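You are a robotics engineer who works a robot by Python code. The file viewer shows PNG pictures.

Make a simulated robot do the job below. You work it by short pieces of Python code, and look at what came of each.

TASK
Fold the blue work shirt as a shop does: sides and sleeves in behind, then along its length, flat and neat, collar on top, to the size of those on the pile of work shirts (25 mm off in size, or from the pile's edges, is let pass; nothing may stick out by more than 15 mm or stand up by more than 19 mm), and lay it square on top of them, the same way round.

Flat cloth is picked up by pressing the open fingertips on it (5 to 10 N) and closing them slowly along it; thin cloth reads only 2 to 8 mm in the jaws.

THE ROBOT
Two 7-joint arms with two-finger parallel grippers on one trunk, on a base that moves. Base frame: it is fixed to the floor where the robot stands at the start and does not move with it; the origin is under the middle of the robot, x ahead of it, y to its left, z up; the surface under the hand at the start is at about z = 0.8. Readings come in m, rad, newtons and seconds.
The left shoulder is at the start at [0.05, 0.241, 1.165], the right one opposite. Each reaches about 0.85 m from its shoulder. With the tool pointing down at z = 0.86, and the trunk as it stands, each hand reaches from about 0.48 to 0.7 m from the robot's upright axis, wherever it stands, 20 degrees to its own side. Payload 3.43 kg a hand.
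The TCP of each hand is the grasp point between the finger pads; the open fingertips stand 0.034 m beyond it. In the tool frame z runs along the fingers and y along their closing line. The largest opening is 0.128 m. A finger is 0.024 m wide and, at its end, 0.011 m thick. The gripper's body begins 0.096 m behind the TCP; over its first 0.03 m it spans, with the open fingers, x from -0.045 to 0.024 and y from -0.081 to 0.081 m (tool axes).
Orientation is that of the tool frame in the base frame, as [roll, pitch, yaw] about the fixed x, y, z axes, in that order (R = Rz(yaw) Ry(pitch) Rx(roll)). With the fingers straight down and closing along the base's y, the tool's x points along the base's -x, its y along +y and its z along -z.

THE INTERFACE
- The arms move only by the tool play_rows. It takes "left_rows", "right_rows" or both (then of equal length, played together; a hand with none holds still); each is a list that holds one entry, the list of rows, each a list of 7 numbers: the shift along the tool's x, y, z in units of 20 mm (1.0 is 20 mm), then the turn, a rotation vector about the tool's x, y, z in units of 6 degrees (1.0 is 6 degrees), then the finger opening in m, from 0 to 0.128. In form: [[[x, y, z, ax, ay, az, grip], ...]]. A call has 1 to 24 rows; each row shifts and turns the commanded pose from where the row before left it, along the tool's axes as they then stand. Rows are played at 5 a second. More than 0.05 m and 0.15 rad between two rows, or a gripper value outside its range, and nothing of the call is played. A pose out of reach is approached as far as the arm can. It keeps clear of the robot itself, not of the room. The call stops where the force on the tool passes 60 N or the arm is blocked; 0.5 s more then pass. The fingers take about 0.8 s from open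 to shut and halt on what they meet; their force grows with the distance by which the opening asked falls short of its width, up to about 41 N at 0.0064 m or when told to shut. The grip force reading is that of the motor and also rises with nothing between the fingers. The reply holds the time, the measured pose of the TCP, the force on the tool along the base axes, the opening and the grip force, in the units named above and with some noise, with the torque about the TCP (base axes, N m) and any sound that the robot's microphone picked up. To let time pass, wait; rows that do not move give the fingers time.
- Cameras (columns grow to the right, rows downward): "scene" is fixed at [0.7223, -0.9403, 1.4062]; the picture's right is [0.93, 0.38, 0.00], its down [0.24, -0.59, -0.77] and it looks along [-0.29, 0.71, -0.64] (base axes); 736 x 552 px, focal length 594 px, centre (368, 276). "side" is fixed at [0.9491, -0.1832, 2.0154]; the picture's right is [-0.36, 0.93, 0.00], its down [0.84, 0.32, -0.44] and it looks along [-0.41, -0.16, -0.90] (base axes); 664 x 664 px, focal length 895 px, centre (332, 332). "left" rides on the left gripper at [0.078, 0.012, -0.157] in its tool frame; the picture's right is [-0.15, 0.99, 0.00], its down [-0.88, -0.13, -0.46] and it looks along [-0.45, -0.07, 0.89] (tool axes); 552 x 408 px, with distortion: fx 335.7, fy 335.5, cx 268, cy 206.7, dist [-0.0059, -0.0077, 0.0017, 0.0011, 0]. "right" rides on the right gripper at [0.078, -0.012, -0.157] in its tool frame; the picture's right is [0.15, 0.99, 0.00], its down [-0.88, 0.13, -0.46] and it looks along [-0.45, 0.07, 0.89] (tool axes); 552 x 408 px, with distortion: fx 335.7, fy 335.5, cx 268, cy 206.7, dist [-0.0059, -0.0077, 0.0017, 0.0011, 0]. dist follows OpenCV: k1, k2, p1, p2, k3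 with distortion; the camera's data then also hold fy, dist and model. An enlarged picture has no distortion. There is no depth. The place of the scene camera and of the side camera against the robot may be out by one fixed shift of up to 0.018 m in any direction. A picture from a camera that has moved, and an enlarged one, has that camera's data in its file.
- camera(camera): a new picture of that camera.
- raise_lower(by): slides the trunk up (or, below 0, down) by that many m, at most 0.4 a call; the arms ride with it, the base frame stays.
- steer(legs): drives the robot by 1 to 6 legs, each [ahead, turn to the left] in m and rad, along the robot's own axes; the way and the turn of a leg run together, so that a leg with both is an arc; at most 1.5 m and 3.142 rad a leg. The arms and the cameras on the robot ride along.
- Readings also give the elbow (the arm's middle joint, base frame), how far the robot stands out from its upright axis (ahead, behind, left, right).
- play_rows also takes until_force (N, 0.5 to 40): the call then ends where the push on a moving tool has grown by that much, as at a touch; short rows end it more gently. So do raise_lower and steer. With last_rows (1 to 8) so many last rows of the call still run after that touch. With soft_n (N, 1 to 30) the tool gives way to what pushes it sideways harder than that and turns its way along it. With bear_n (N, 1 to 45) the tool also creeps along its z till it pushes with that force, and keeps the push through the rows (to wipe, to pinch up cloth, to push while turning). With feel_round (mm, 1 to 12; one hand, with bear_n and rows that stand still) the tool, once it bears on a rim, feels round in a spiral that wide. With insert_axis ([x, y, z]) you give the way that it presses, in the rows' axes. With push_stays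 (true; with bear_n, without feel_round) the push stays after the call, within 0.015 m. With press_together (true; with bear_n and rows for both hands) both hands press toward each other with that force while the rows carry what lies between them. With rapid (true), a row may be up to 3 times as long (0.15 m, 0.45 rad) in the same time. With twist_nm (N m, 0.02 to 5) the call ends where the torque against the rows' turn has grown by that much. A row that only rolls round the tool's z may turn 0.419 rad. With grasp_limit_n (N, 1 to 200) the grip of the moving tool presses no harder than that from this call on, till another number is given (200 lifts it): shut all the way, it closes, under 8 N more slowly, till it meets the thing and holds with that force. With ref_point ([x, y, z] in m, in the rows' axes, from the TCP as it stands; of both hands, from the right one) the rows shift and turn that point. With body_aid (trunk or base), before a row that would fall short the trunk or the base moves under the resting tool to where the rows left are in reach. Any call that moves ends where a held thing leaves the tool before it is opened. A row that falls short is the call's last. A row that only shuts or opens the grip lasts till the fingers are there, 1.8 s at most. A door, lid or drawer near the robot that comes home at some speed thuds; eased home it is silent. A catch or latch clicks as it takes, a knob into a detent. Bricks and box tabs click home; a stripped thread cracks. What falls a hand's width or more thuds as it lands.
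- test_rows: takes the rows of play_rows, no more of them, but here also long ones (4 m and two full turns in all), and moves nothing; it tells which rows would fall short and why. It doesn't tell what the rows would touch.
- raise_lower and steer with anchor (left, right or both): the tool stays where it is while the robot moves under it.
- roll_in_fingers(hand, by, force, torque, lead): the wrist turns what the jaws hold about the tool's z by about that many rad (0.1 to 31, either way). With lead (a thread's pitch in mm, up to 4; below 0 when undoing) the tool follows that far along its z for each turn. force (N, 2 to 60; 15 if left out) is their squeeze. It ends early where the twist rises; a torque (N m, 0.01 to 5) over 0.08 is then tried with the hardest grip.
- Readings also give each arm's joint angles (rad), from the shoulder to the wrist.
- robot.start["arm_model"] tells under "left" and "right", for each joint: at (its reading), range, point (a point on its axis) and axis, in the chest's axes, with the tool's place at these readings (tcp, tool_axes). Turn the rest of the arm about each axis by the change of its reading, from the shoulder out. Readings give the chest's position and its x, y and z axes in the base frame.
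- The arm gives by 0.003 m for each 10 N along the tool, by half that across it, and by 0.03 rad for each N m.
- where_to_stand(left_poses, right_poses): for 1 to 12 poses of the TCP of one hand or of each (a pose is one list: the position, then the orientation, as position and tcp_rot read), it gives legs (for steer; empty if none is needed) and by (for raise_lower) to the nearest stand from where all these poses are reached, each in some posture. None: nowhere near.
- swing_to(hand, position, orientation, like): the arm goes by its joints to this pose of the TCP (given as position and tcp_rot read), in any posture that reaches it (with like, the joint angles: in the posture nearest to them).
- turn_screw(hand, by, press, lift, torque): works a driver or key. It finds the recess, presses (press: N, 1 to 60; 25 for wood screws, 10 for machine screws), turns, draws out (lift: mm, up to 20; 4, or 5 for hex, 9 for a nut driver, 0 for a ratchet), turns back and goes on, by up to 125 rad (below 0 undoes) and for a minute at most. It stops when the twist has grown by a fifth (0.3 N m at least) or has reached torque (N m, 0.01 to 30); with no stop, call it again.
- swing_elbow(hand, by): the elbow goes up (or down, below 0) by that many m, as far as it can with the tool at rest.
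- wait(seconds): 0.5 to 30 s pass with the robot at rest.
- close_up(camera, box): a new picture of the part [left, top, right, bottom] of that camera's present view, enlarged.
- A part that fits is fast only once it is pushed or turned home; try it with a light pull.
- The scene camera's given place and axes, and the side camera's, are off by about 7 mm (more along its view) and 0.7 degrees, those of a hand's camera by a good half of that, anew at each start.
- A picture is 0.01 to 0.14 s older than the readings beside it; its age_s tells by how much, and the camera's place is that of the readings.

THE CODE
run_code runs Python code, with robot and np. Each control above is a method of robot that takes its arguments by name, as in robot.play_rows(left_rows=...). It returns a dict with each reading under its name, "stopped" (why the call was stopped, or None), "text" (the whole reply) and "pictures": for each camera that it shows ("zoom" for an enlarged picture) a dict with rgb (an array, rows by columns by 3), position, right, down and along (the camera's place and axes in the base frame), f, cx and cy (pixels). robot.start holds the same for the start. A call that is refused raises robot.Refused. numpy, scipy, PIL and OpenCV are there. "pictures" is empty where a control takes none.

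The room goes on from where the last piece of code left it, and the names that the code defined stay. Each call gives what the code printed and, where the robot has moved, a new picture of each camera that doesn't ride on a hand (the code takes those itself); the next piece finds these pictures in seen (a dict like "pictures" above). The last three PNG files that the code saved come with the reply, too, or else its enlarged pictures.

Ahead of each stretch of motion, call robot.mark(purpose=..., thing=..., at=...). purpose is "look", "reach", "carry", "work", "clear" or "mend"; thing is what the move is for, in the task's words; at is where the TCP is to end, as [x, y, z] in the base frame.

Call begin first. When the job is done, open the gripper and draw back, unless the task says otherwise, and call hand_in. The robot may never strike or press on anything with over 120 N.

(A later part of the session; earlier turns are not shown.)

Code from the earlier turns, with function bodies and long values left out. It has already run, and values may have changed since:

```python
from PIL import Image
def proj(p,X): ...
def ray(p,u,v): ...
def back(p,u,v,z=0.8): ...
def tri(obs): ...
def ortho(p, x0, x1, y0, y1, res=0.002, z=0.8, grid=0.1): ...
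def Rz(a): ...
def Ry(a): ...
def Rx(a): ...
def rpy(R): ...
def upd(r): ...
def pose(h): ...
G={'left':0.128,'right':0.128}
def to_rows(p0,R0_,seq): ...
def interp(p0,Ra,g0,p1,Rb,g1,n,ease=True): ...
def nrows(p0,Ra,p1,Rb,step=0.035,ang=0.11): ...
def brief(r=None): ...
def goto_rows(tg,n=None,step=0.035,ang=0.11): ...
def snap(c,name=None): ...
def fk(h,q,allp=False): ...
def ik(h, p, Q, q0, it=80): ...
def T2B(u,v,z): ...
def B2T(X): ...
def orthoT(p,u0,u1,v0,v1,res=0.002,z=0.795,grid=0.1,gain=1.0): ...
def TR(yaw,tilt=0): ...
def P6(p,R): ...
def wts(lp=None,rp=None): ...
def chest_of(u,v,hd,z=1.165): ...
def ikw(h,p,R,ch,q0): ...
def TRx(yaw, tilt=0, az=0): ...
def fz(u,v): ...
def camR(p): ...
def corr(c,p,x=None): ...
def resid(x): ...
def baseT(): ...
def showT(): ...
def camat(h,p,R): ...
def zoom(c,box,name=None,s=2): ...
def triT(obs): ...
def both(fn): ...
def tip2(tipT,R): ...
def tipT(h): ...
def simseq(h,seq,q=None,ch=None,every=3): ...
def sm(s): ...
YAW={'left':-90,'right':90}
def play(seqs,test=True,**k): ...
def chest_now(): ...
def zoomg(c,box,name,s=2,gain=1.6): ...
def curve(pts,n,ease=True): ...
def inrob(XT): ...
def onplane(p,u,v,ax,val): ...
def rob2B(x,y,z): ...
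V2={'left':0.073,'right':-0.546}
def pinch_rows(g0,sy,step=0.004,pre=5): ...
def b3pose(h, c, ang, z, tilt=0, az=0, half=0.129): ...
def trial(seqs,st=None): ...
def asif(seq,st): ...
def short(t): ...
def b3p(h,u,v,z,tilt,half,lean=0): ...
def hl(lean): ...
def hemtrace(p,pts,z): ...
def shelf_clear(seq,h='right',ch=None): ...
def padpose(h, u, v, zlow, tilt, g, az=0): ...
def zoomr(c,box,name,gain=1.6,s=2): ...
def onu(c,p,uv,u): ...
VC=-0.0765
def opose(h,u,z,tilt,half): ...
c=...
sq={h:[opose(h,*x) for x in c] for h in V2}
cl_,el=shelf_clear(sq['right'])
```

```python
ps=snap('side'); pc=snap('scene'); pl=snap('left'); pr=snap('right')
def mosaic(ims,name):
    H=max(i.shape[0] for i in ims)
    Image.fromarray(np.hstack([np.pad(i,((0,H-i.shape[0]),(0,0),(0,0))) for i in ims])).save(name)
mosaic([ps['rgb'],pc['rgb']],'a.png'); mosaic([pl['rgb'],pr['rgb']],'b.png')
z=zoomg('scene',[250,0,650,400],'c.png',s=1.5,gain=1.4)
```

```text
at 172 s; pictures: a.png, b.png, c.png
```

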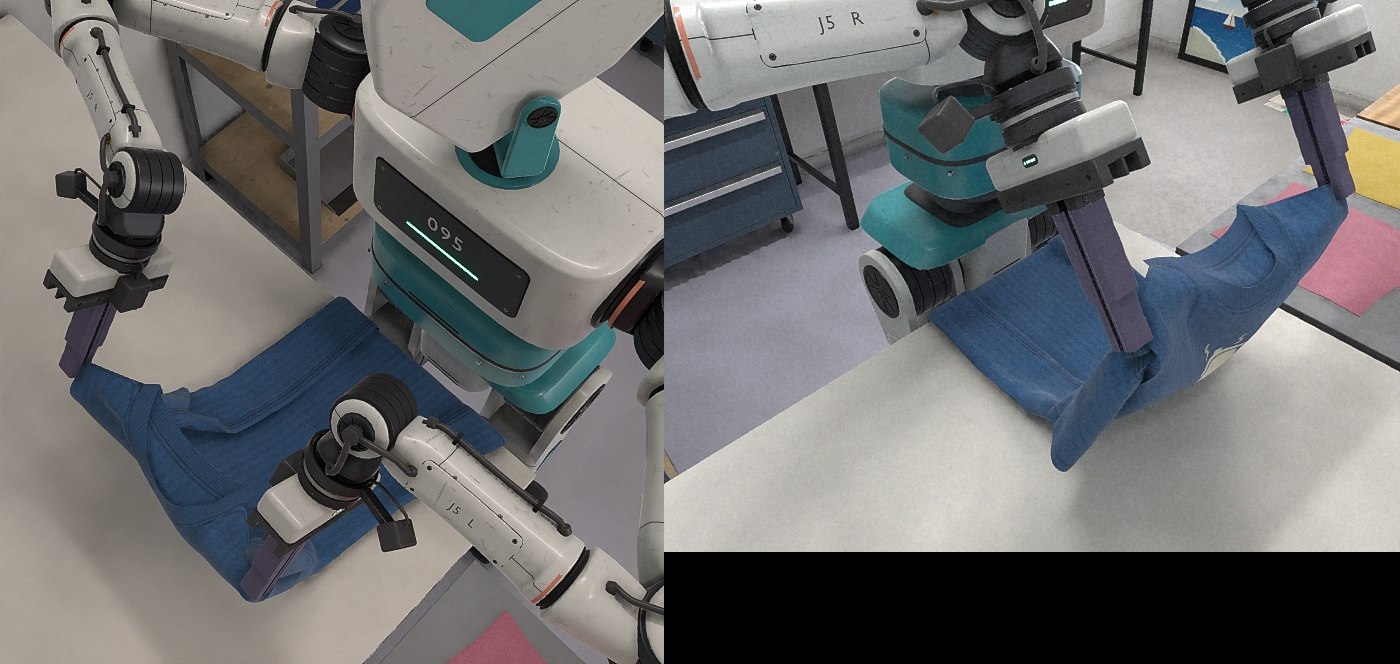

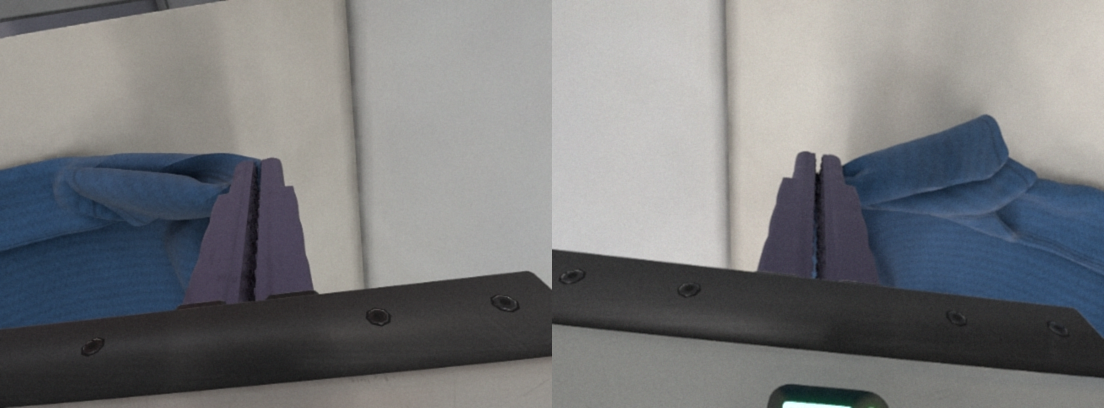

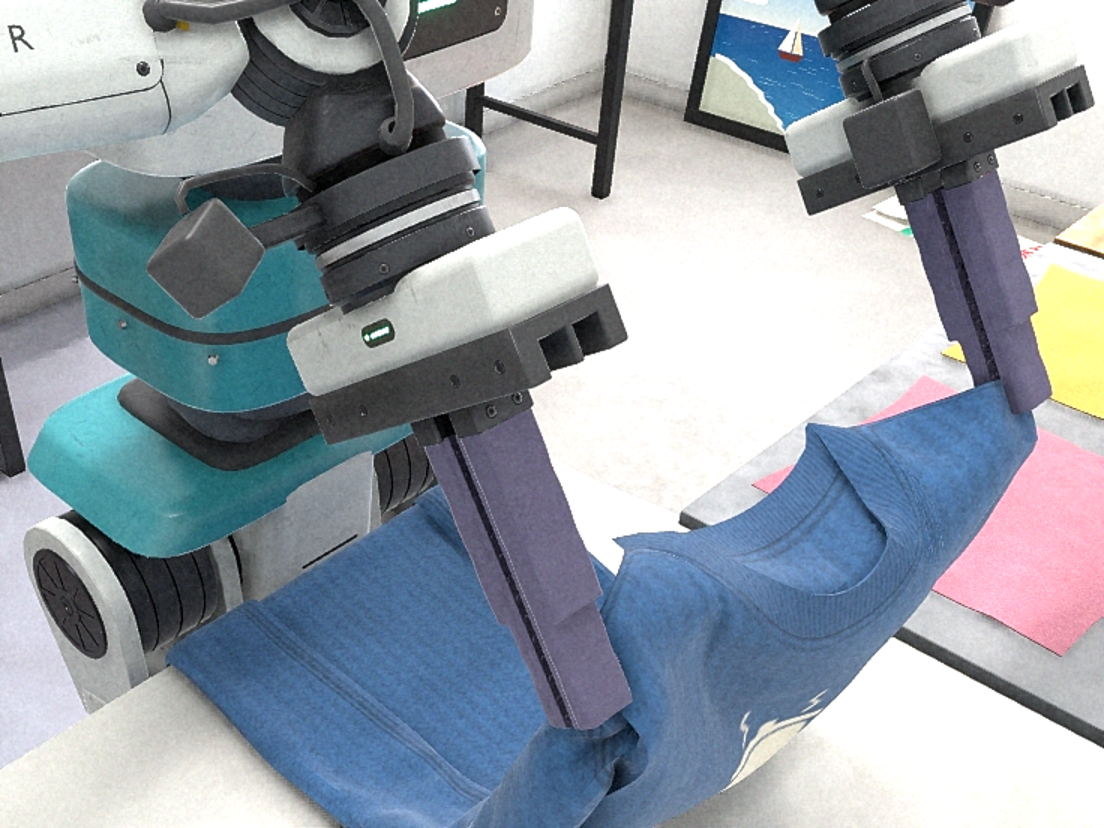

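```python
def tpose(h,u,v,z,tilt,g=0.0,yaw=None,az=0):
    R=TRx(YAW[h] if yaw is None else yaw,tilt,az)
    return tip2([u,v,z],R),R,g
tg={'left':tpose('left',0.957,0.062,0.965,24,yaw=-91.5),'right':tpose('right',0.949,-0.266,0.965,24,yaw=88.5)}
fin={'left':tpose('left',1.045,0.0875,0.822,12),'right':tpose('right',1.045,-0.2405,0.822,12)}
seqs={h:interp(*pose(h),0,tg[h][0],tg[h][1],0,8)+interp(tg[h][0],tg[h][1],0,fin[h][0],fin[h][1],0,8) for h in V2}
print(short(trial(seqs)))
robot.mark(purpose='mend',thing='blue work shirt',at=fin['left'][0].tolist())
r=play({h:seqs[h][:8] for h in V2}); showT()
pl=snap('left'); pr=snap('right'); mosaic([pl['rgb'],pr['rgb']],'b.png')
```

```text
every row is in reach
t 174.4 stopped None base (np.float64(0.36), np.float64(-0.05), np.float64(-0.1)) chest z 1.2262 out [0.61, 0.28, 0.43, 0.51]
  left [0.9421 0.0621 0.9959] z [ 0.41 -0.   -0.91] y [ 0.91 -0.03  0.41] F [-2.7  2.7  1.2] w 0.0032 gf 40.9 el [0.69 0.32 1.22] q [ 1.53  0.49 -1.56  1.59  1.16 -1.38 -0.46]
  right [ 0.9345 -0.266   0.9958] z [ 0.41 -0.   -0.91] y [-0.91  0.03 -0.41] F [ 0.1  0.3 -0.1] w 0.0029 gf 41.1 el [ 0.65 -0.49  1.25] q [ 1.69  0.78 -1.78  1.73  1.27 -1.2  -0.51]
at 175 s; pictures: scene, side, b.png
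```

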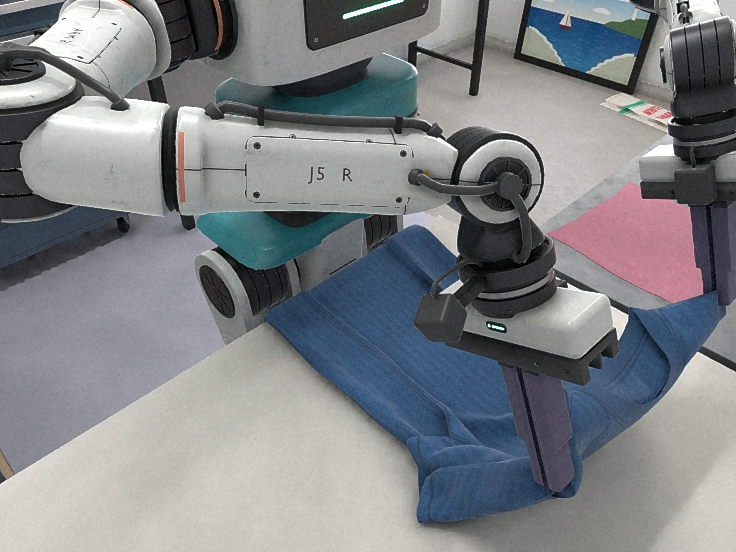

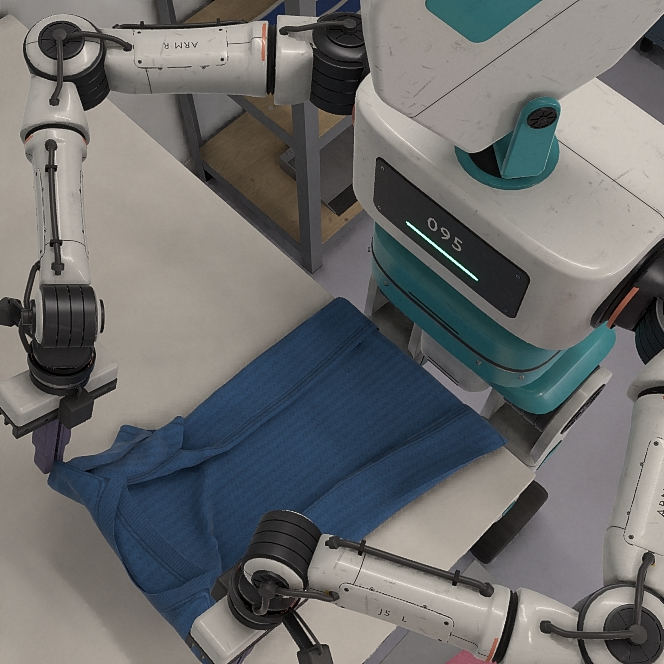

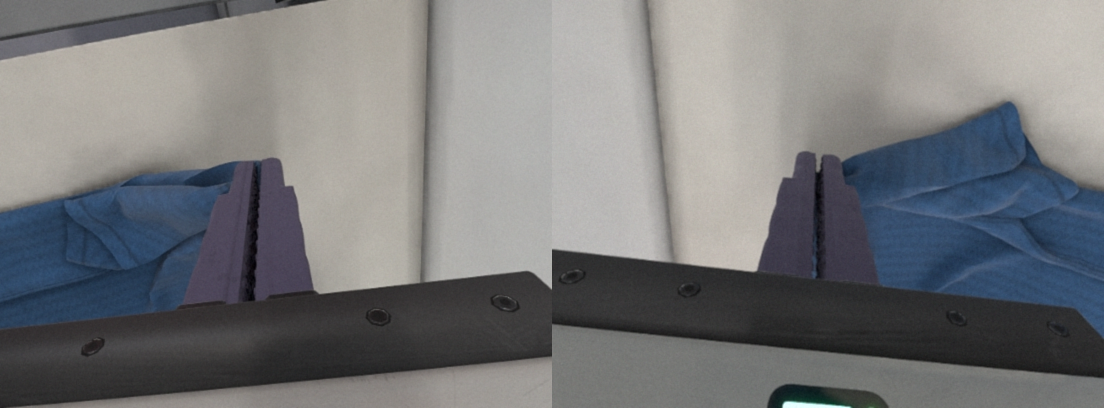

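```python
fin={'left':tpose('left',1.052,0.0875,0.822,13),'right':tpose('right',1.052,-0.2405,0.822,13)}
mid={'left':tpose('left',1.02,0.08,0.885,17,yaw=-90.5),'right':tpose('right',1.018,-0.248,0.885,17,yaw=89.5)}
seqs={h:interp(*pose(h),0,mid[h][0],mid[h][1],0,5,ease=False)+interp(mid[h][0],mid[h][1],0,fin[h][0],fin[h][1],0,5,ease=False) for h in V2}
robot.mark(purpose='mend',thing='blue work shirt',at=fin['left'][0].tolist())
r=play(seqs); showT()
pl=snap('left'); pr=snap('right'); mosaic([pl['rgb'],pr['rgb']],'b.png')
```

```text
t 177.5 stopped None base (np.float64(0.36), np.float64(-0.05), np.float64(-0.1)) chest z 1.2262 out [0.73, 0.28, 0.29, 0.34]
  left [1.0451 0.0878 0.8554] z [ 0.23 -0.   -0.97] y [0.97 0.   0.23] F [-3.   3.8 -0.4] w 0.0032 gf 41.4 el [0.71 0.17 1.15] q [ 1.32  0.   -1.49  0.36  1.32 -1.15 -1.18]
  right [ 1.0435 -0.2396  0.8557] z [ 0.22  0.   -0.97] y [-0.97  0.   -0.22] F [ 0.7 -0.4  0.9] w 0.0029 gf 40.7 el [ 0.71 -0.33  1.16] q [ 1.36  0.19 -1.68  0.55  1.5  -1.11 -1.16]
at 178 s; pictures: scene, side, b.png
```

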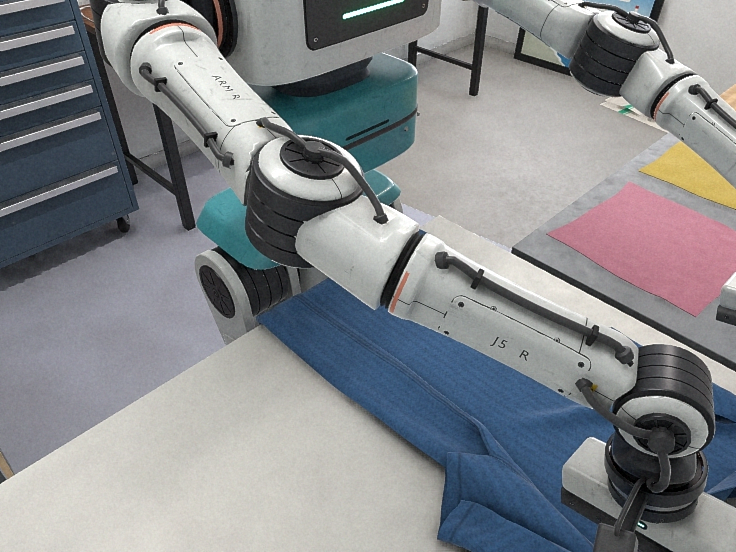

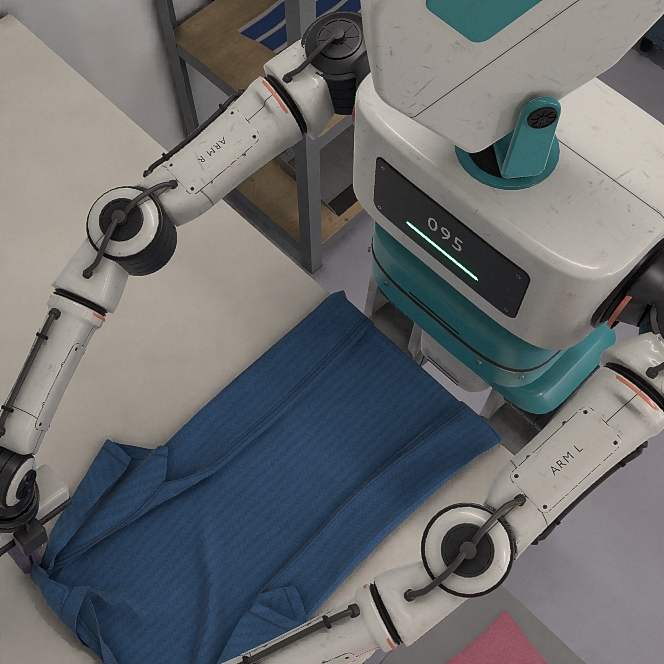

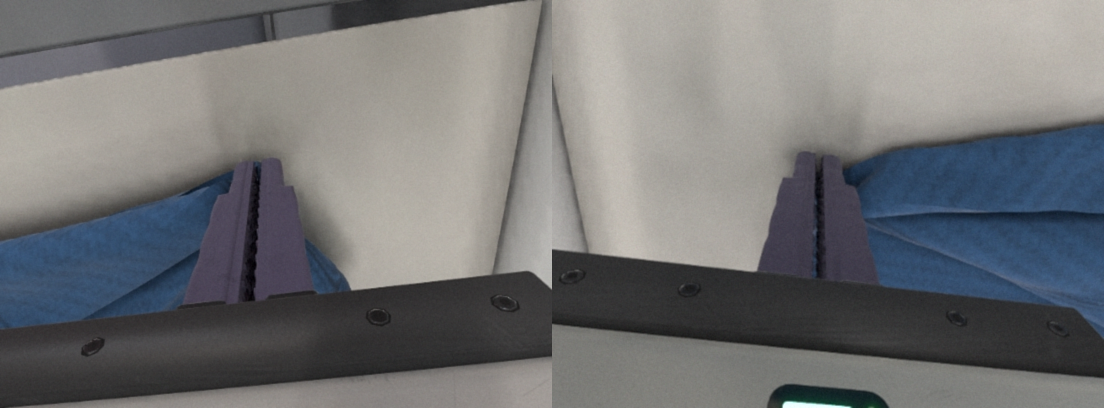

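```python
ps=snap('side')
im=orthoT(corr('side',ps),0.40,1.20,-0.45,0.20,0.0008,0.805,0.05,1.8)
print(type(im)); 
(im if isinstance(im,Image.Image) else Image.fromarray(im)).save('a.png')
z=zoomg('side',[0,380,300,664],'c.png',s=1.5,gain=2.0)
```

```text
<class 'numpy.ndarray'>
at 178 s; pictures: a.png, c.png
```

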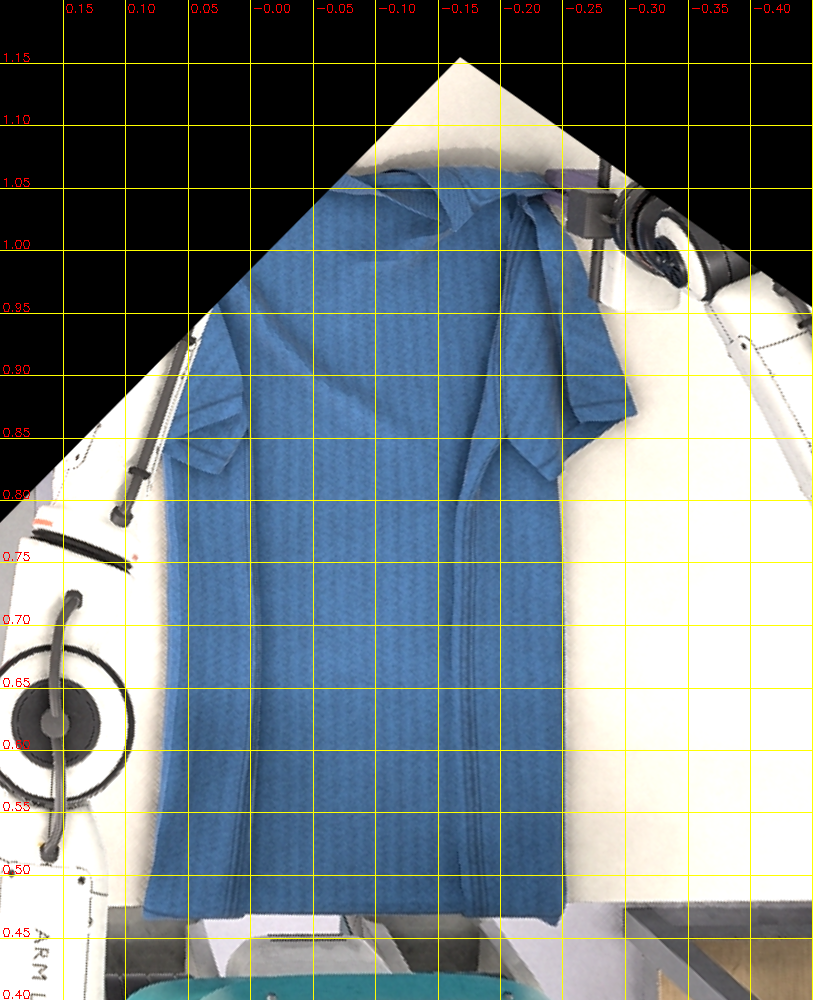

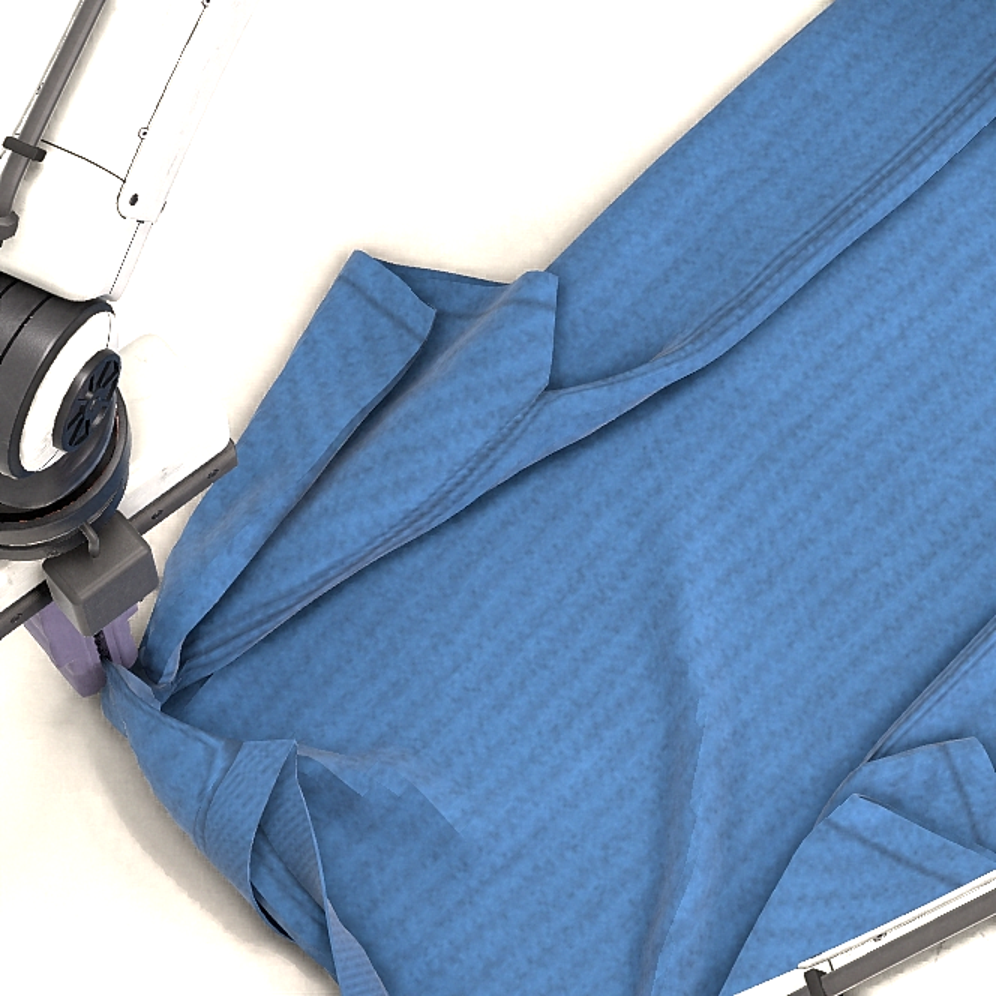

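```python
p0=robot.start['pictures']['side']
im=orthoT(corr('side',p0),0.42,1.27,-0.75,0.18,0.0009,0.803,0.05,1.8)
Image.fromarray(im).save('a.png')
z=zoomg('side',[20,540,170,664],'c.png',s=1.3,gain=2.0)
```

```text
at 178 s; pictures: a.png, c.png
```

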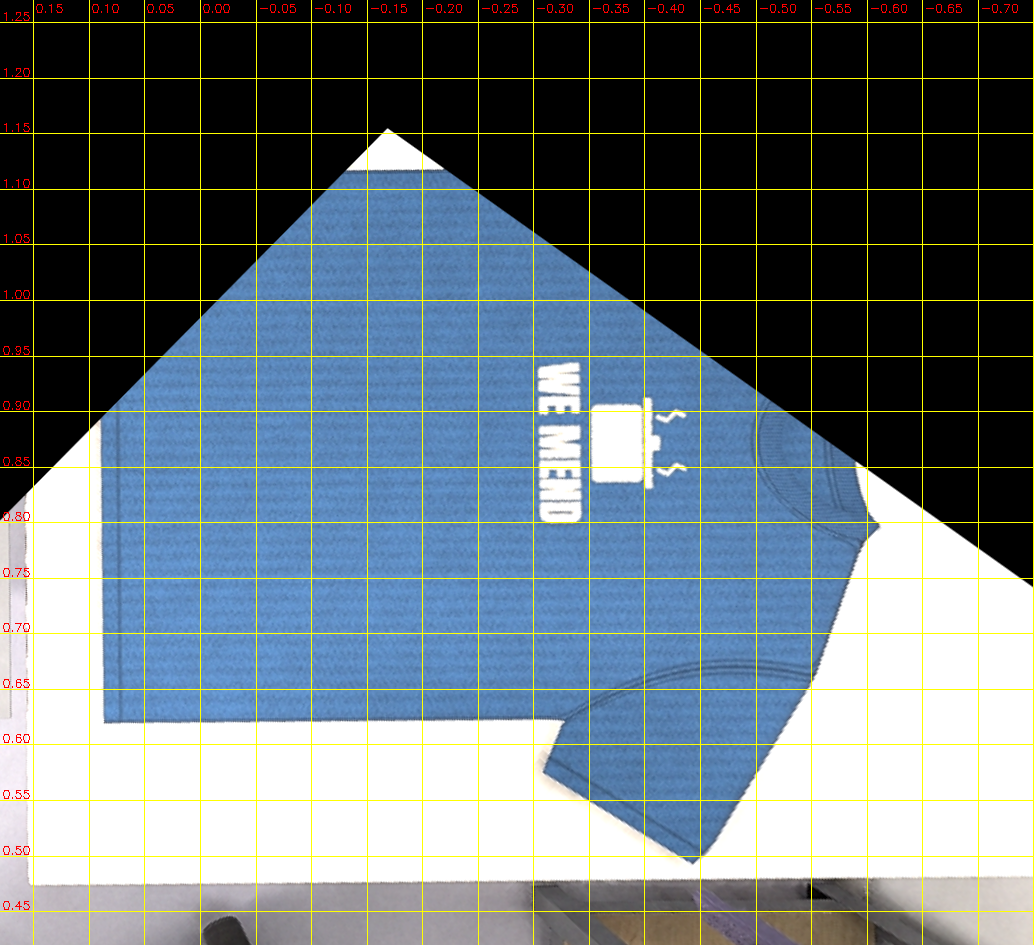

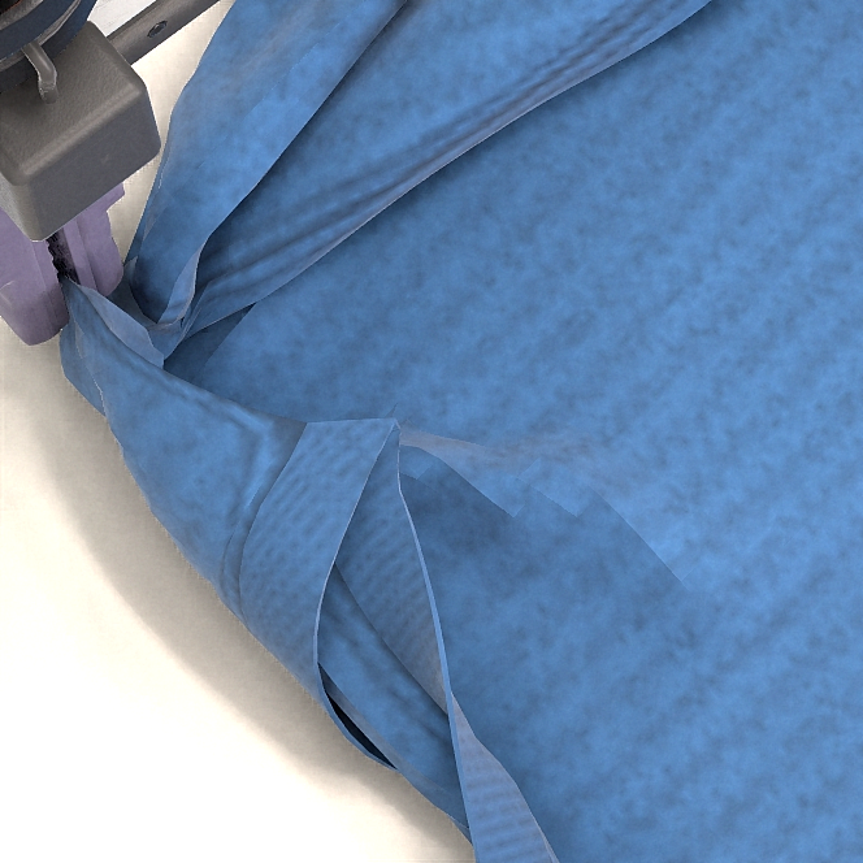

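```python
def sweep(h):
    sg=1 if h=='left' else -1
    pts=[(1.052,0.164,0.822,13,0.026),(1.054,0.164,0.821,14,0.026),(1.058,0.162,0.820,15.5,0.026),(1.066,0.153,0.819,18,0.026),(1.076,0.14,0.818,21,0.026),(1.087,0.125,0.818,24.5,0.026),(1.098,0.11,0.818,28,0.026),(1.11,0.098,0.818,31.5,0.026),(1.122,0.092,0.820,35,0.026),(1.128,0.092,0.835,36,0.026),(1.122,0.10,0.86,35,0.026),(1.10,0.115,0.885,31,0.026)]
    return [padpose(h,u,-0.080+sg*hf if i>2 else VC+sg*hf,z,t,g) for i,(u,hf,z,t,g) in enumerate(pts)]
seqs={h:sweep(h) for h in V2}
print(short(trial(seqs)))
```

```text
left hand would fall short: row 1, 9 (row 1: the arm is stretched; short by 0.009 m and 0.0 rad; another posture of the arm reaches the last pose)
at 178 s; pictures: scene, side
```

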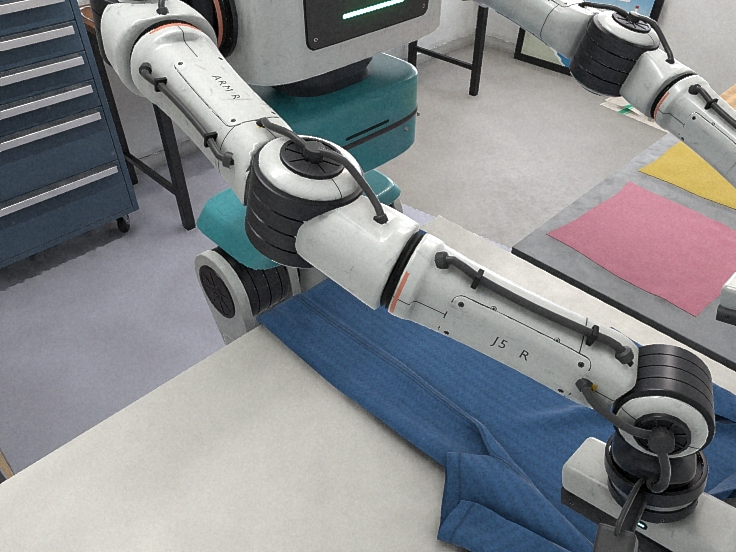

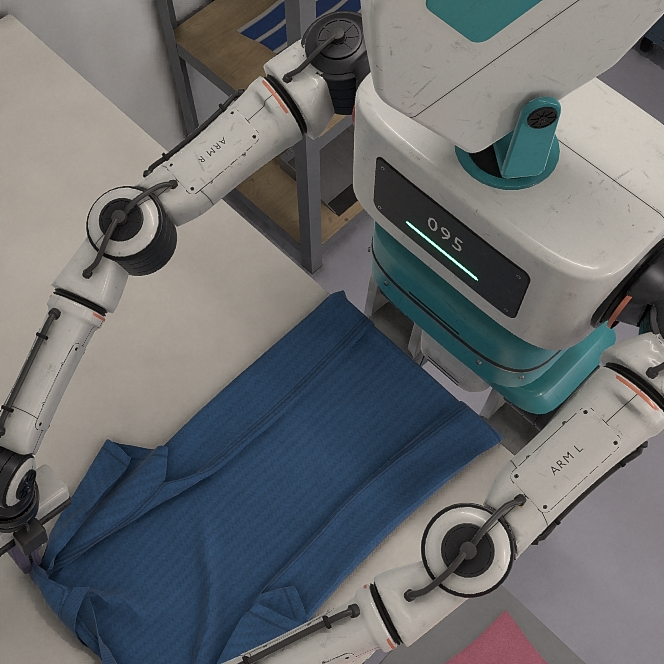

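```python
def sweep(h):
    sg=1 if h=='left' else -1
    pts=[(1.050,0.164,0.822,16.5),(1.052,0.164,0.821,18),(1.058,0.162,0.820,20),(1.066,0.153,0.8195,22.5),(1.076,0.14,0.819,25.5),(1.087,0.125,0.819,29),(1.098,0.11,0.819,33),(1.11,0.098,0.819,37),(1.12,0.092,0.821,40),(1.124,0.092,0.838,39),(1.115,0.10,0.865,35),(1.09,0.115,0.89,30)]
    out=[padpose(h,u,-0.080+sg*hf if i>2 else VC+sg*hf,z,t,0.026) for i,(u,hf,z,t) in enumerate(pts)]
    p,R,g=out[-1]
    e=tpose(h,0.93,-0.085+sg*0.19,0.93,5,0.03)
    return out+interp(p,R,g,e[0],e[1],e[2],6)
seqs={h:sweep(h) for h in V2}
t=trial(seqs); print(short(t))
if t.startswith('every'):
    robot.mark(purpose='mend',thing='blue work shirt',at=seqs['left'][-1][0].tolist())
    r=play(seqs); showT()
    pl=snap('left'); pr=snap('right'); mosaic([pl['rgb'],pr['rgb']],'b.png')
```

```text
every row is in reach
t 182.2 stopped None base (np.float64(0.36), np.float64(-0.05), np.float64(-0.1)) chest z 1.2261 out [0.62, 0.28, 0.43, 0.48]
  left [0.9274 0.1052 0.9647] z [ 0.09  0.   -1.  ] y [1.   0.   0.09] F [-1.   3.   0.9] w 0.0292 gf 0.0 el [0.69 0.32 1.21] q [ 1.51  0.48 -1.55  1.33  1.45 -1.49 -0.72]
  right [ 0.9277 -0.2751  0.964 ] z [ 0.08 -0.   -1.  ] y [-1.   -0.01 -0.08] F [-0.3 -0.1  0.6] w 0.0299 gf 0.0 el [ 0.67 -0.46  1.24] q [ 1.65  0.63 -1.78  1.37  1.61 -1.36 -0.84]
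at 182 s; pictures: scene, side, b.png
```

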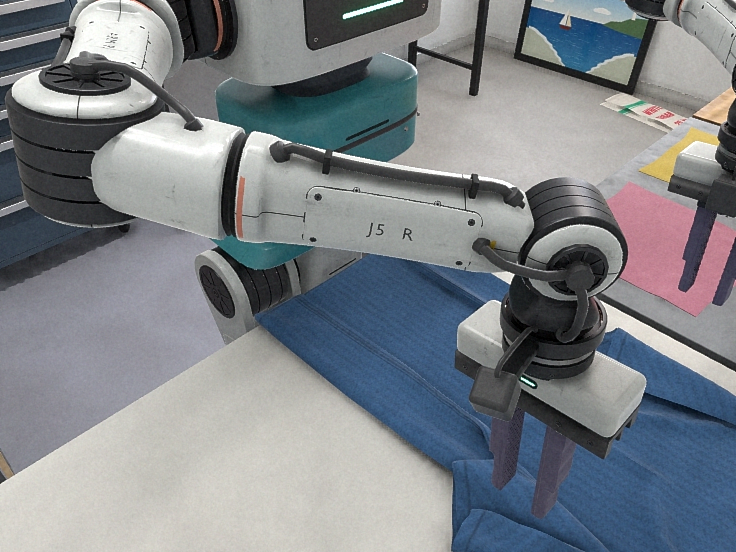

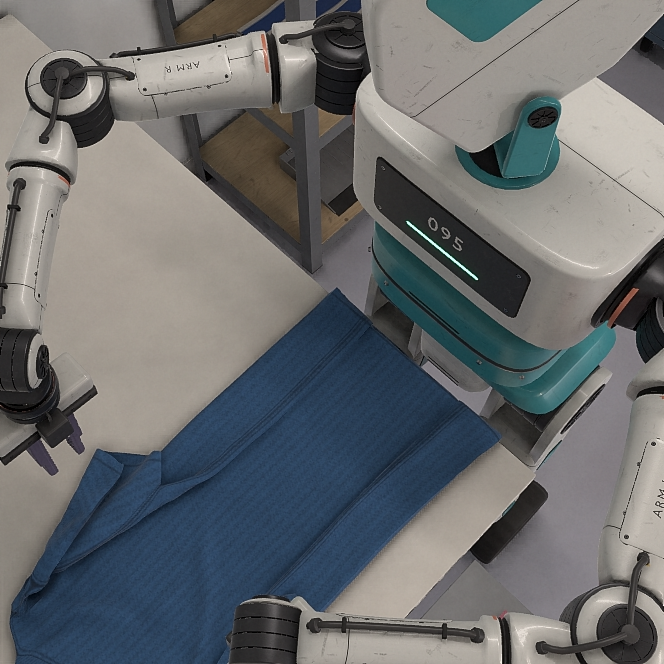

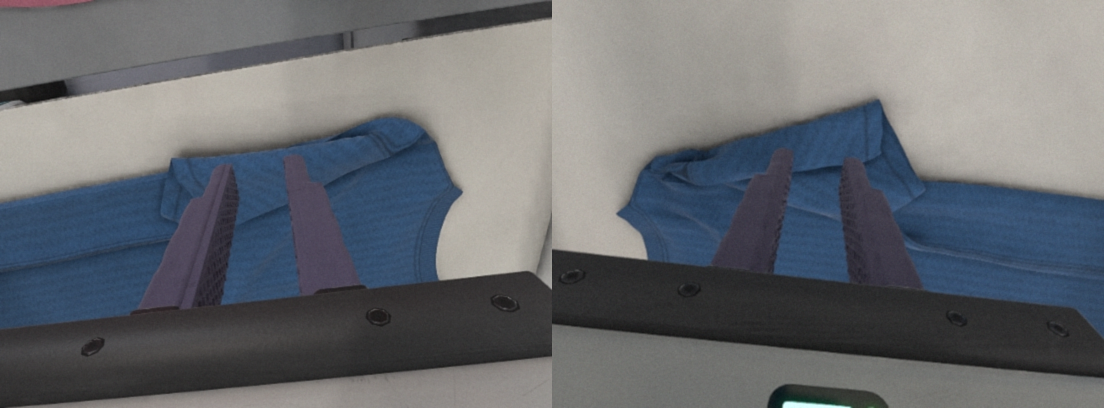

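```python
ps=snap('side'); pc=snap('scene'); PL1,PR1,PS1,PC1=pl,pr,ps,pc
a=orthoT(corr('left',pl),0.70,1.20,-0.10,0.20,0.0006,0.81,0.05,1.8)
b=orthoT(corr('right',pr),0.70,1.20,-0.36,-0.06,0.0006,0.81,0.05,1.8)
c=orthoT(corr('side',ps),0.70,1.20,-0.36,0.0,0.0006,0.81,0.05,2.0)
mosaic([a,b,c],'a.png')
ZL1=zoomg('left',[140,90,480,300],'b.png',s=2.4,gain=1.7)
ZR1=zoomg('right',[50,80,400,290],'c.png',s=2.4,gain=1.7)
```

```text
at 182 s; pictures: a.png, b.png, c.png
```

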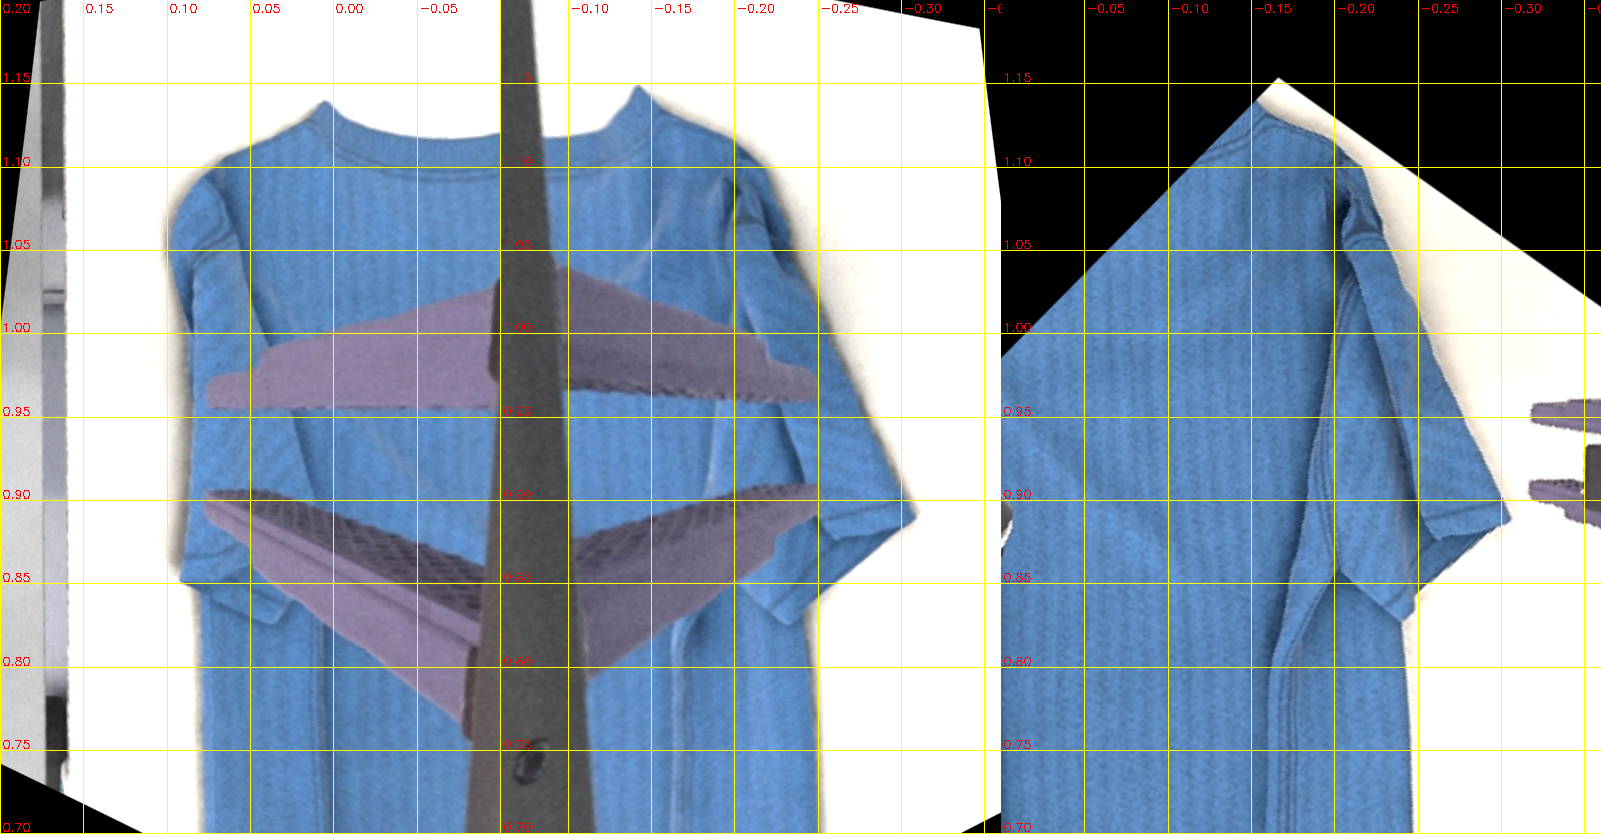

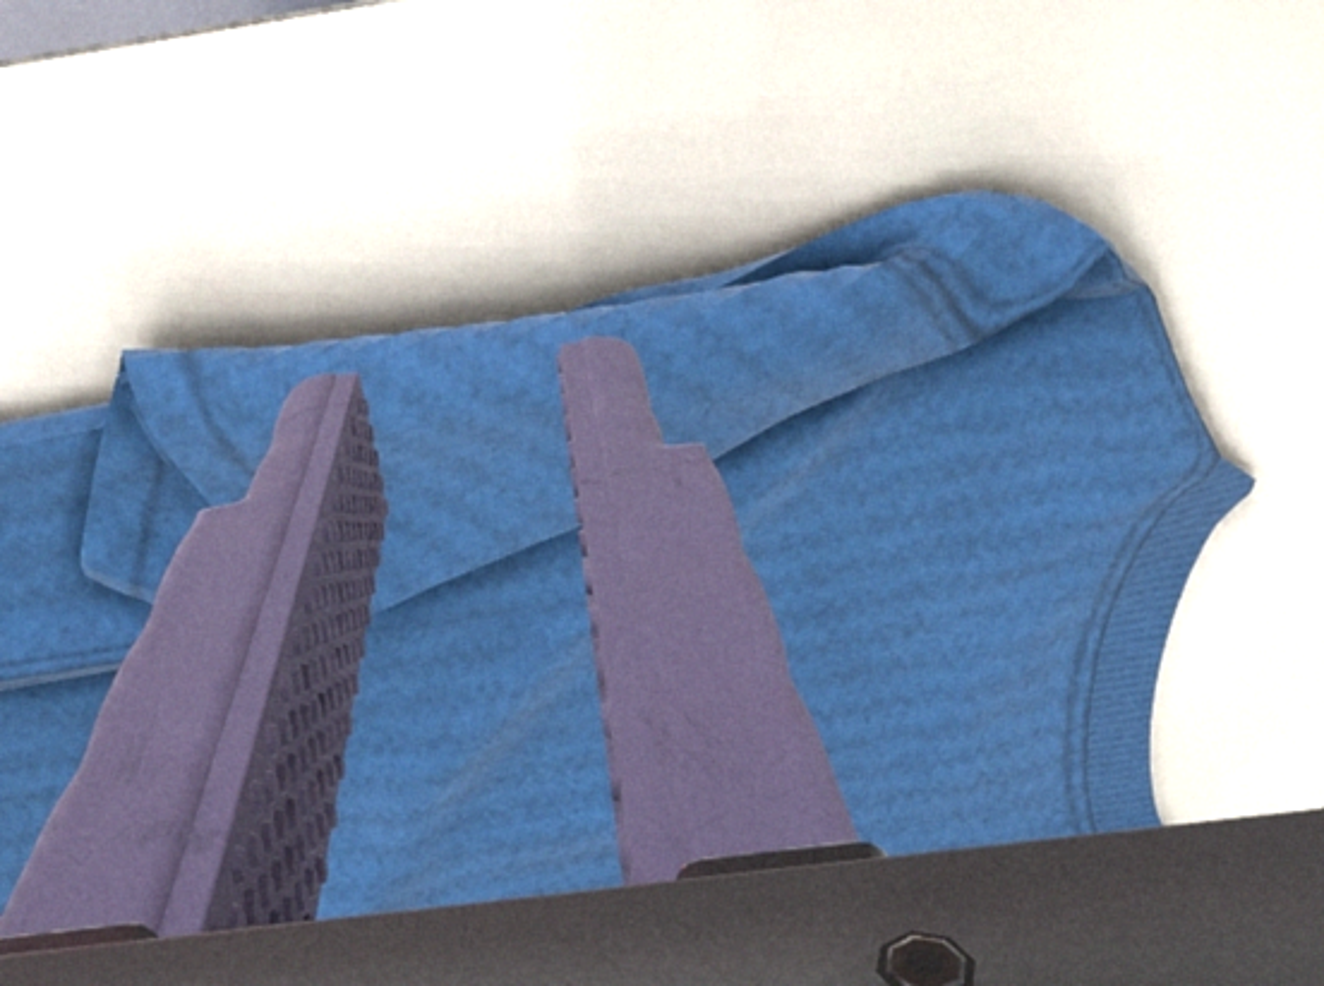

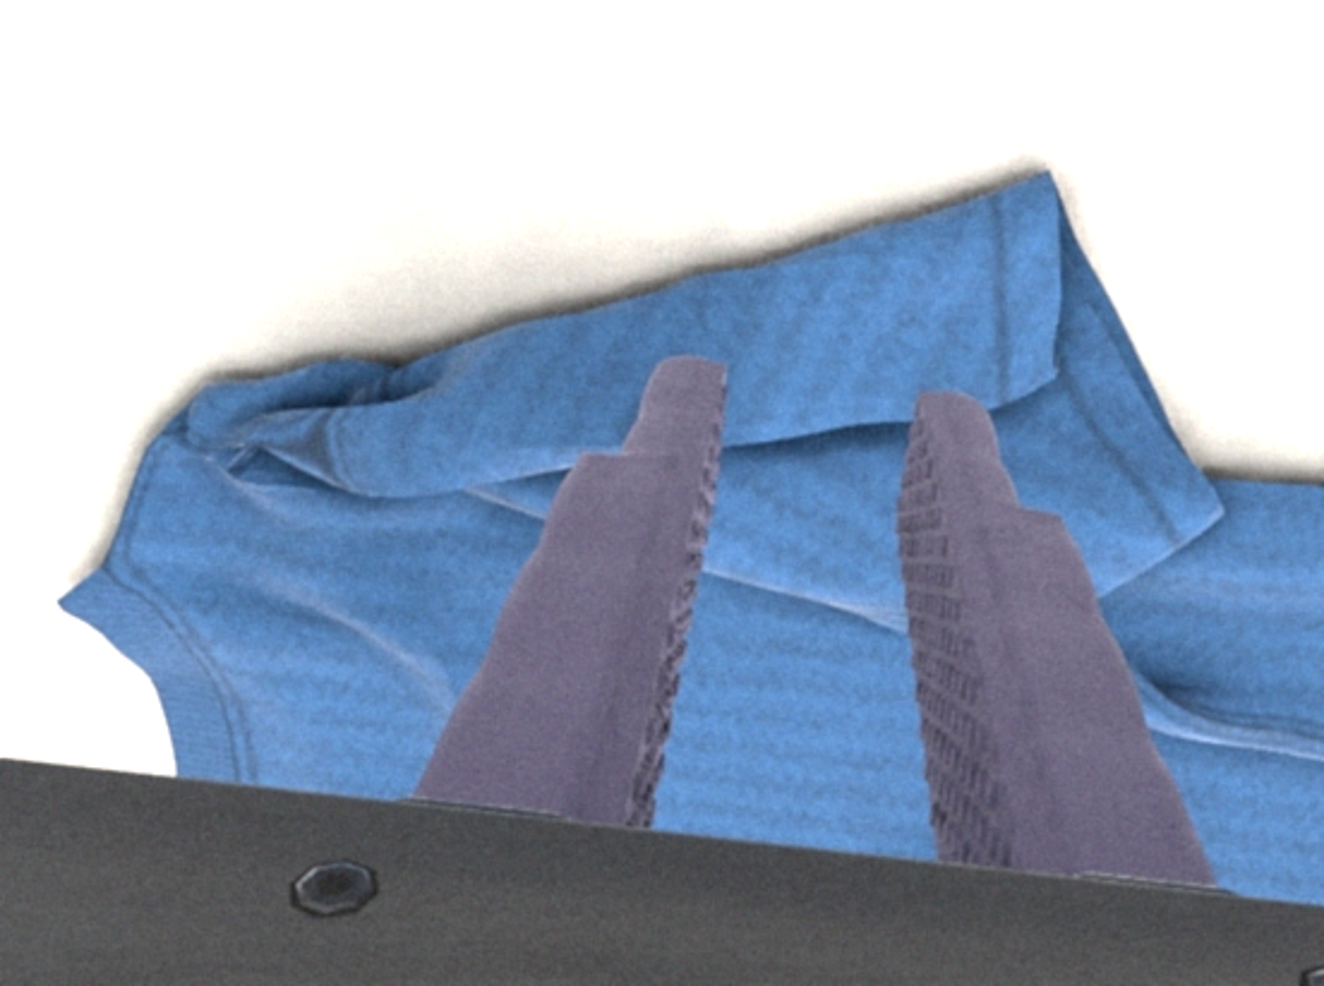

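```python
am=robot.start['arm_model']
for h in V2: print(h,[np.round(j['range'],2).tolist() for j in am[h]['joints']] if 'joints' in am[h] else am[h].keys())
def chain(h,poses,ns):
    p,R=pose(h); g=G[h]; out=[]
    for (p1,R1,g1),n in zip(poses,ns):
        out+=interp(p,R,g,p1,R1,g1,n); p,R,g=p1,R1,g1
    return out
for y0,y1 in[(-164,-120),(16,55)]:
    s=chain('left',[tpose('left',0.885,0.012,0.81,0,0.035,y0),tpose('left',0.94,-0.05,0.92,5,0,(y0+y1)/2,-25),tpose('left',0.975,-0.16,0.82,20,0,y1,-35)],[14,5,5])
    print(y0,short(trial({'left':s})))
for y0,y1 in[(196,130),(16,-45)]:
    s=chain('right',[tpose('right',0.89,-0.27,0.81,0,0.035,y0),tpose('right',0.94,-0.13,0.92,5,0,(y0+y1)/2,25),tpose('right',0.975,0.01,0.82,20,0,y1,35)],[14,5,5])
    print(y0,short(trial({'right':s})))
```

```text
left dict_keys(['at', 'range', 'point', 'axis', 'slides', 'tcp', 'tool_axes'])
right dict_keys(['at', 'range', 'point', 'axis', 'slides', 'tcp', 'tool_axes'])
-164 every row is in reach
16 every row is in reach
196 every row is in reach
16 every row is in reach
at 182 s; pictures: scene, side
```

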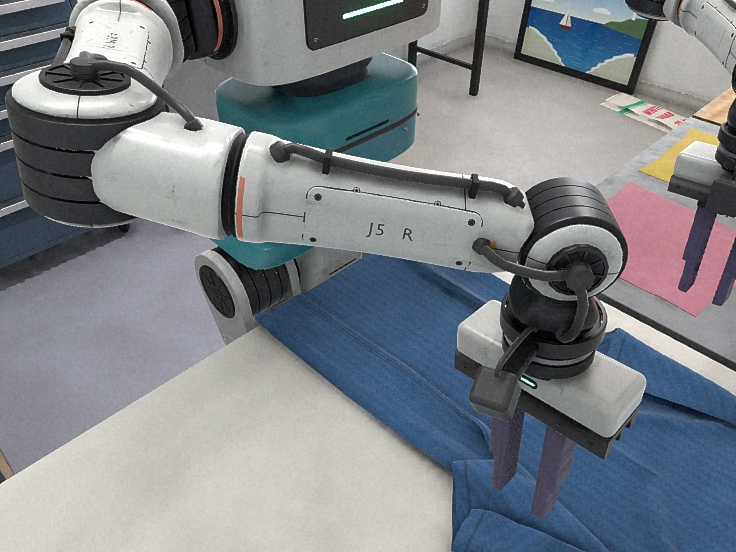

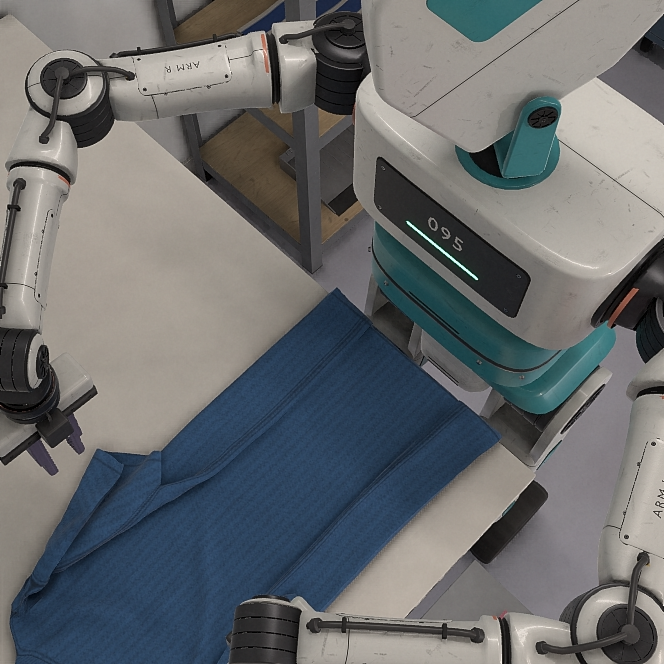

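```python
robot.mark(purpose='mend',thing='left sleeve of the blue work shirt',at=T2B(0.885,0.012,0.845).tolist())
s=chain('left',[tpose('left',0.895,0.05,0.90,0,0.04,-145)],[8])
r=play({'left':s}); PL2=snap('left'); ZL2=zoomg('left',[130,90,410,300],'a.png',s=2.2,gain=1.7)
s=chain('left',[tpose('left',0.885,0.012,0.865,0,0.04,-164)],[4])
r=play({'left':s}); PL3=snap('left'); ZL3=zoomg('left',[130,90,410,300],'b.png',s=2.2,gain=1.7)
showT()
print(ZL2['rgb'].shape)
```

```text
t 185.4 stopped None base (np.float64(0.36), np.float64(-0.05), np.float64(-0.1)) chest z 1.2253 out [0.62, 0.28, 0.36, 0.48]
  left [0.8849 0.0114 0.8988] z [ 0.  0. -1.] y [ 0.28 -0.96 -0.  ] F [-2.1  1.   0.7] w 0.0392 gf 0.0 el [0.71 0.25 1.18] q [ 1.41  0.26 -1.62  1.26  1.45 -1.44 -1.85]
  right [ 0.9281 -0.2757  0.9639] z [ 0.08  0.   -1.  ] y [-1.   -0.01 -0.08] F [ 0.  -0.5  0. ] w 0.0299 gf 0.0 el [ 0.67 -0.46  1.24] q [ 1.65  0.64 -1.78  1.37  1.61 -1.36 -0.84]
(411, 552, 3)
at 185 s; pictures: scene, side, a.png, b.png
```

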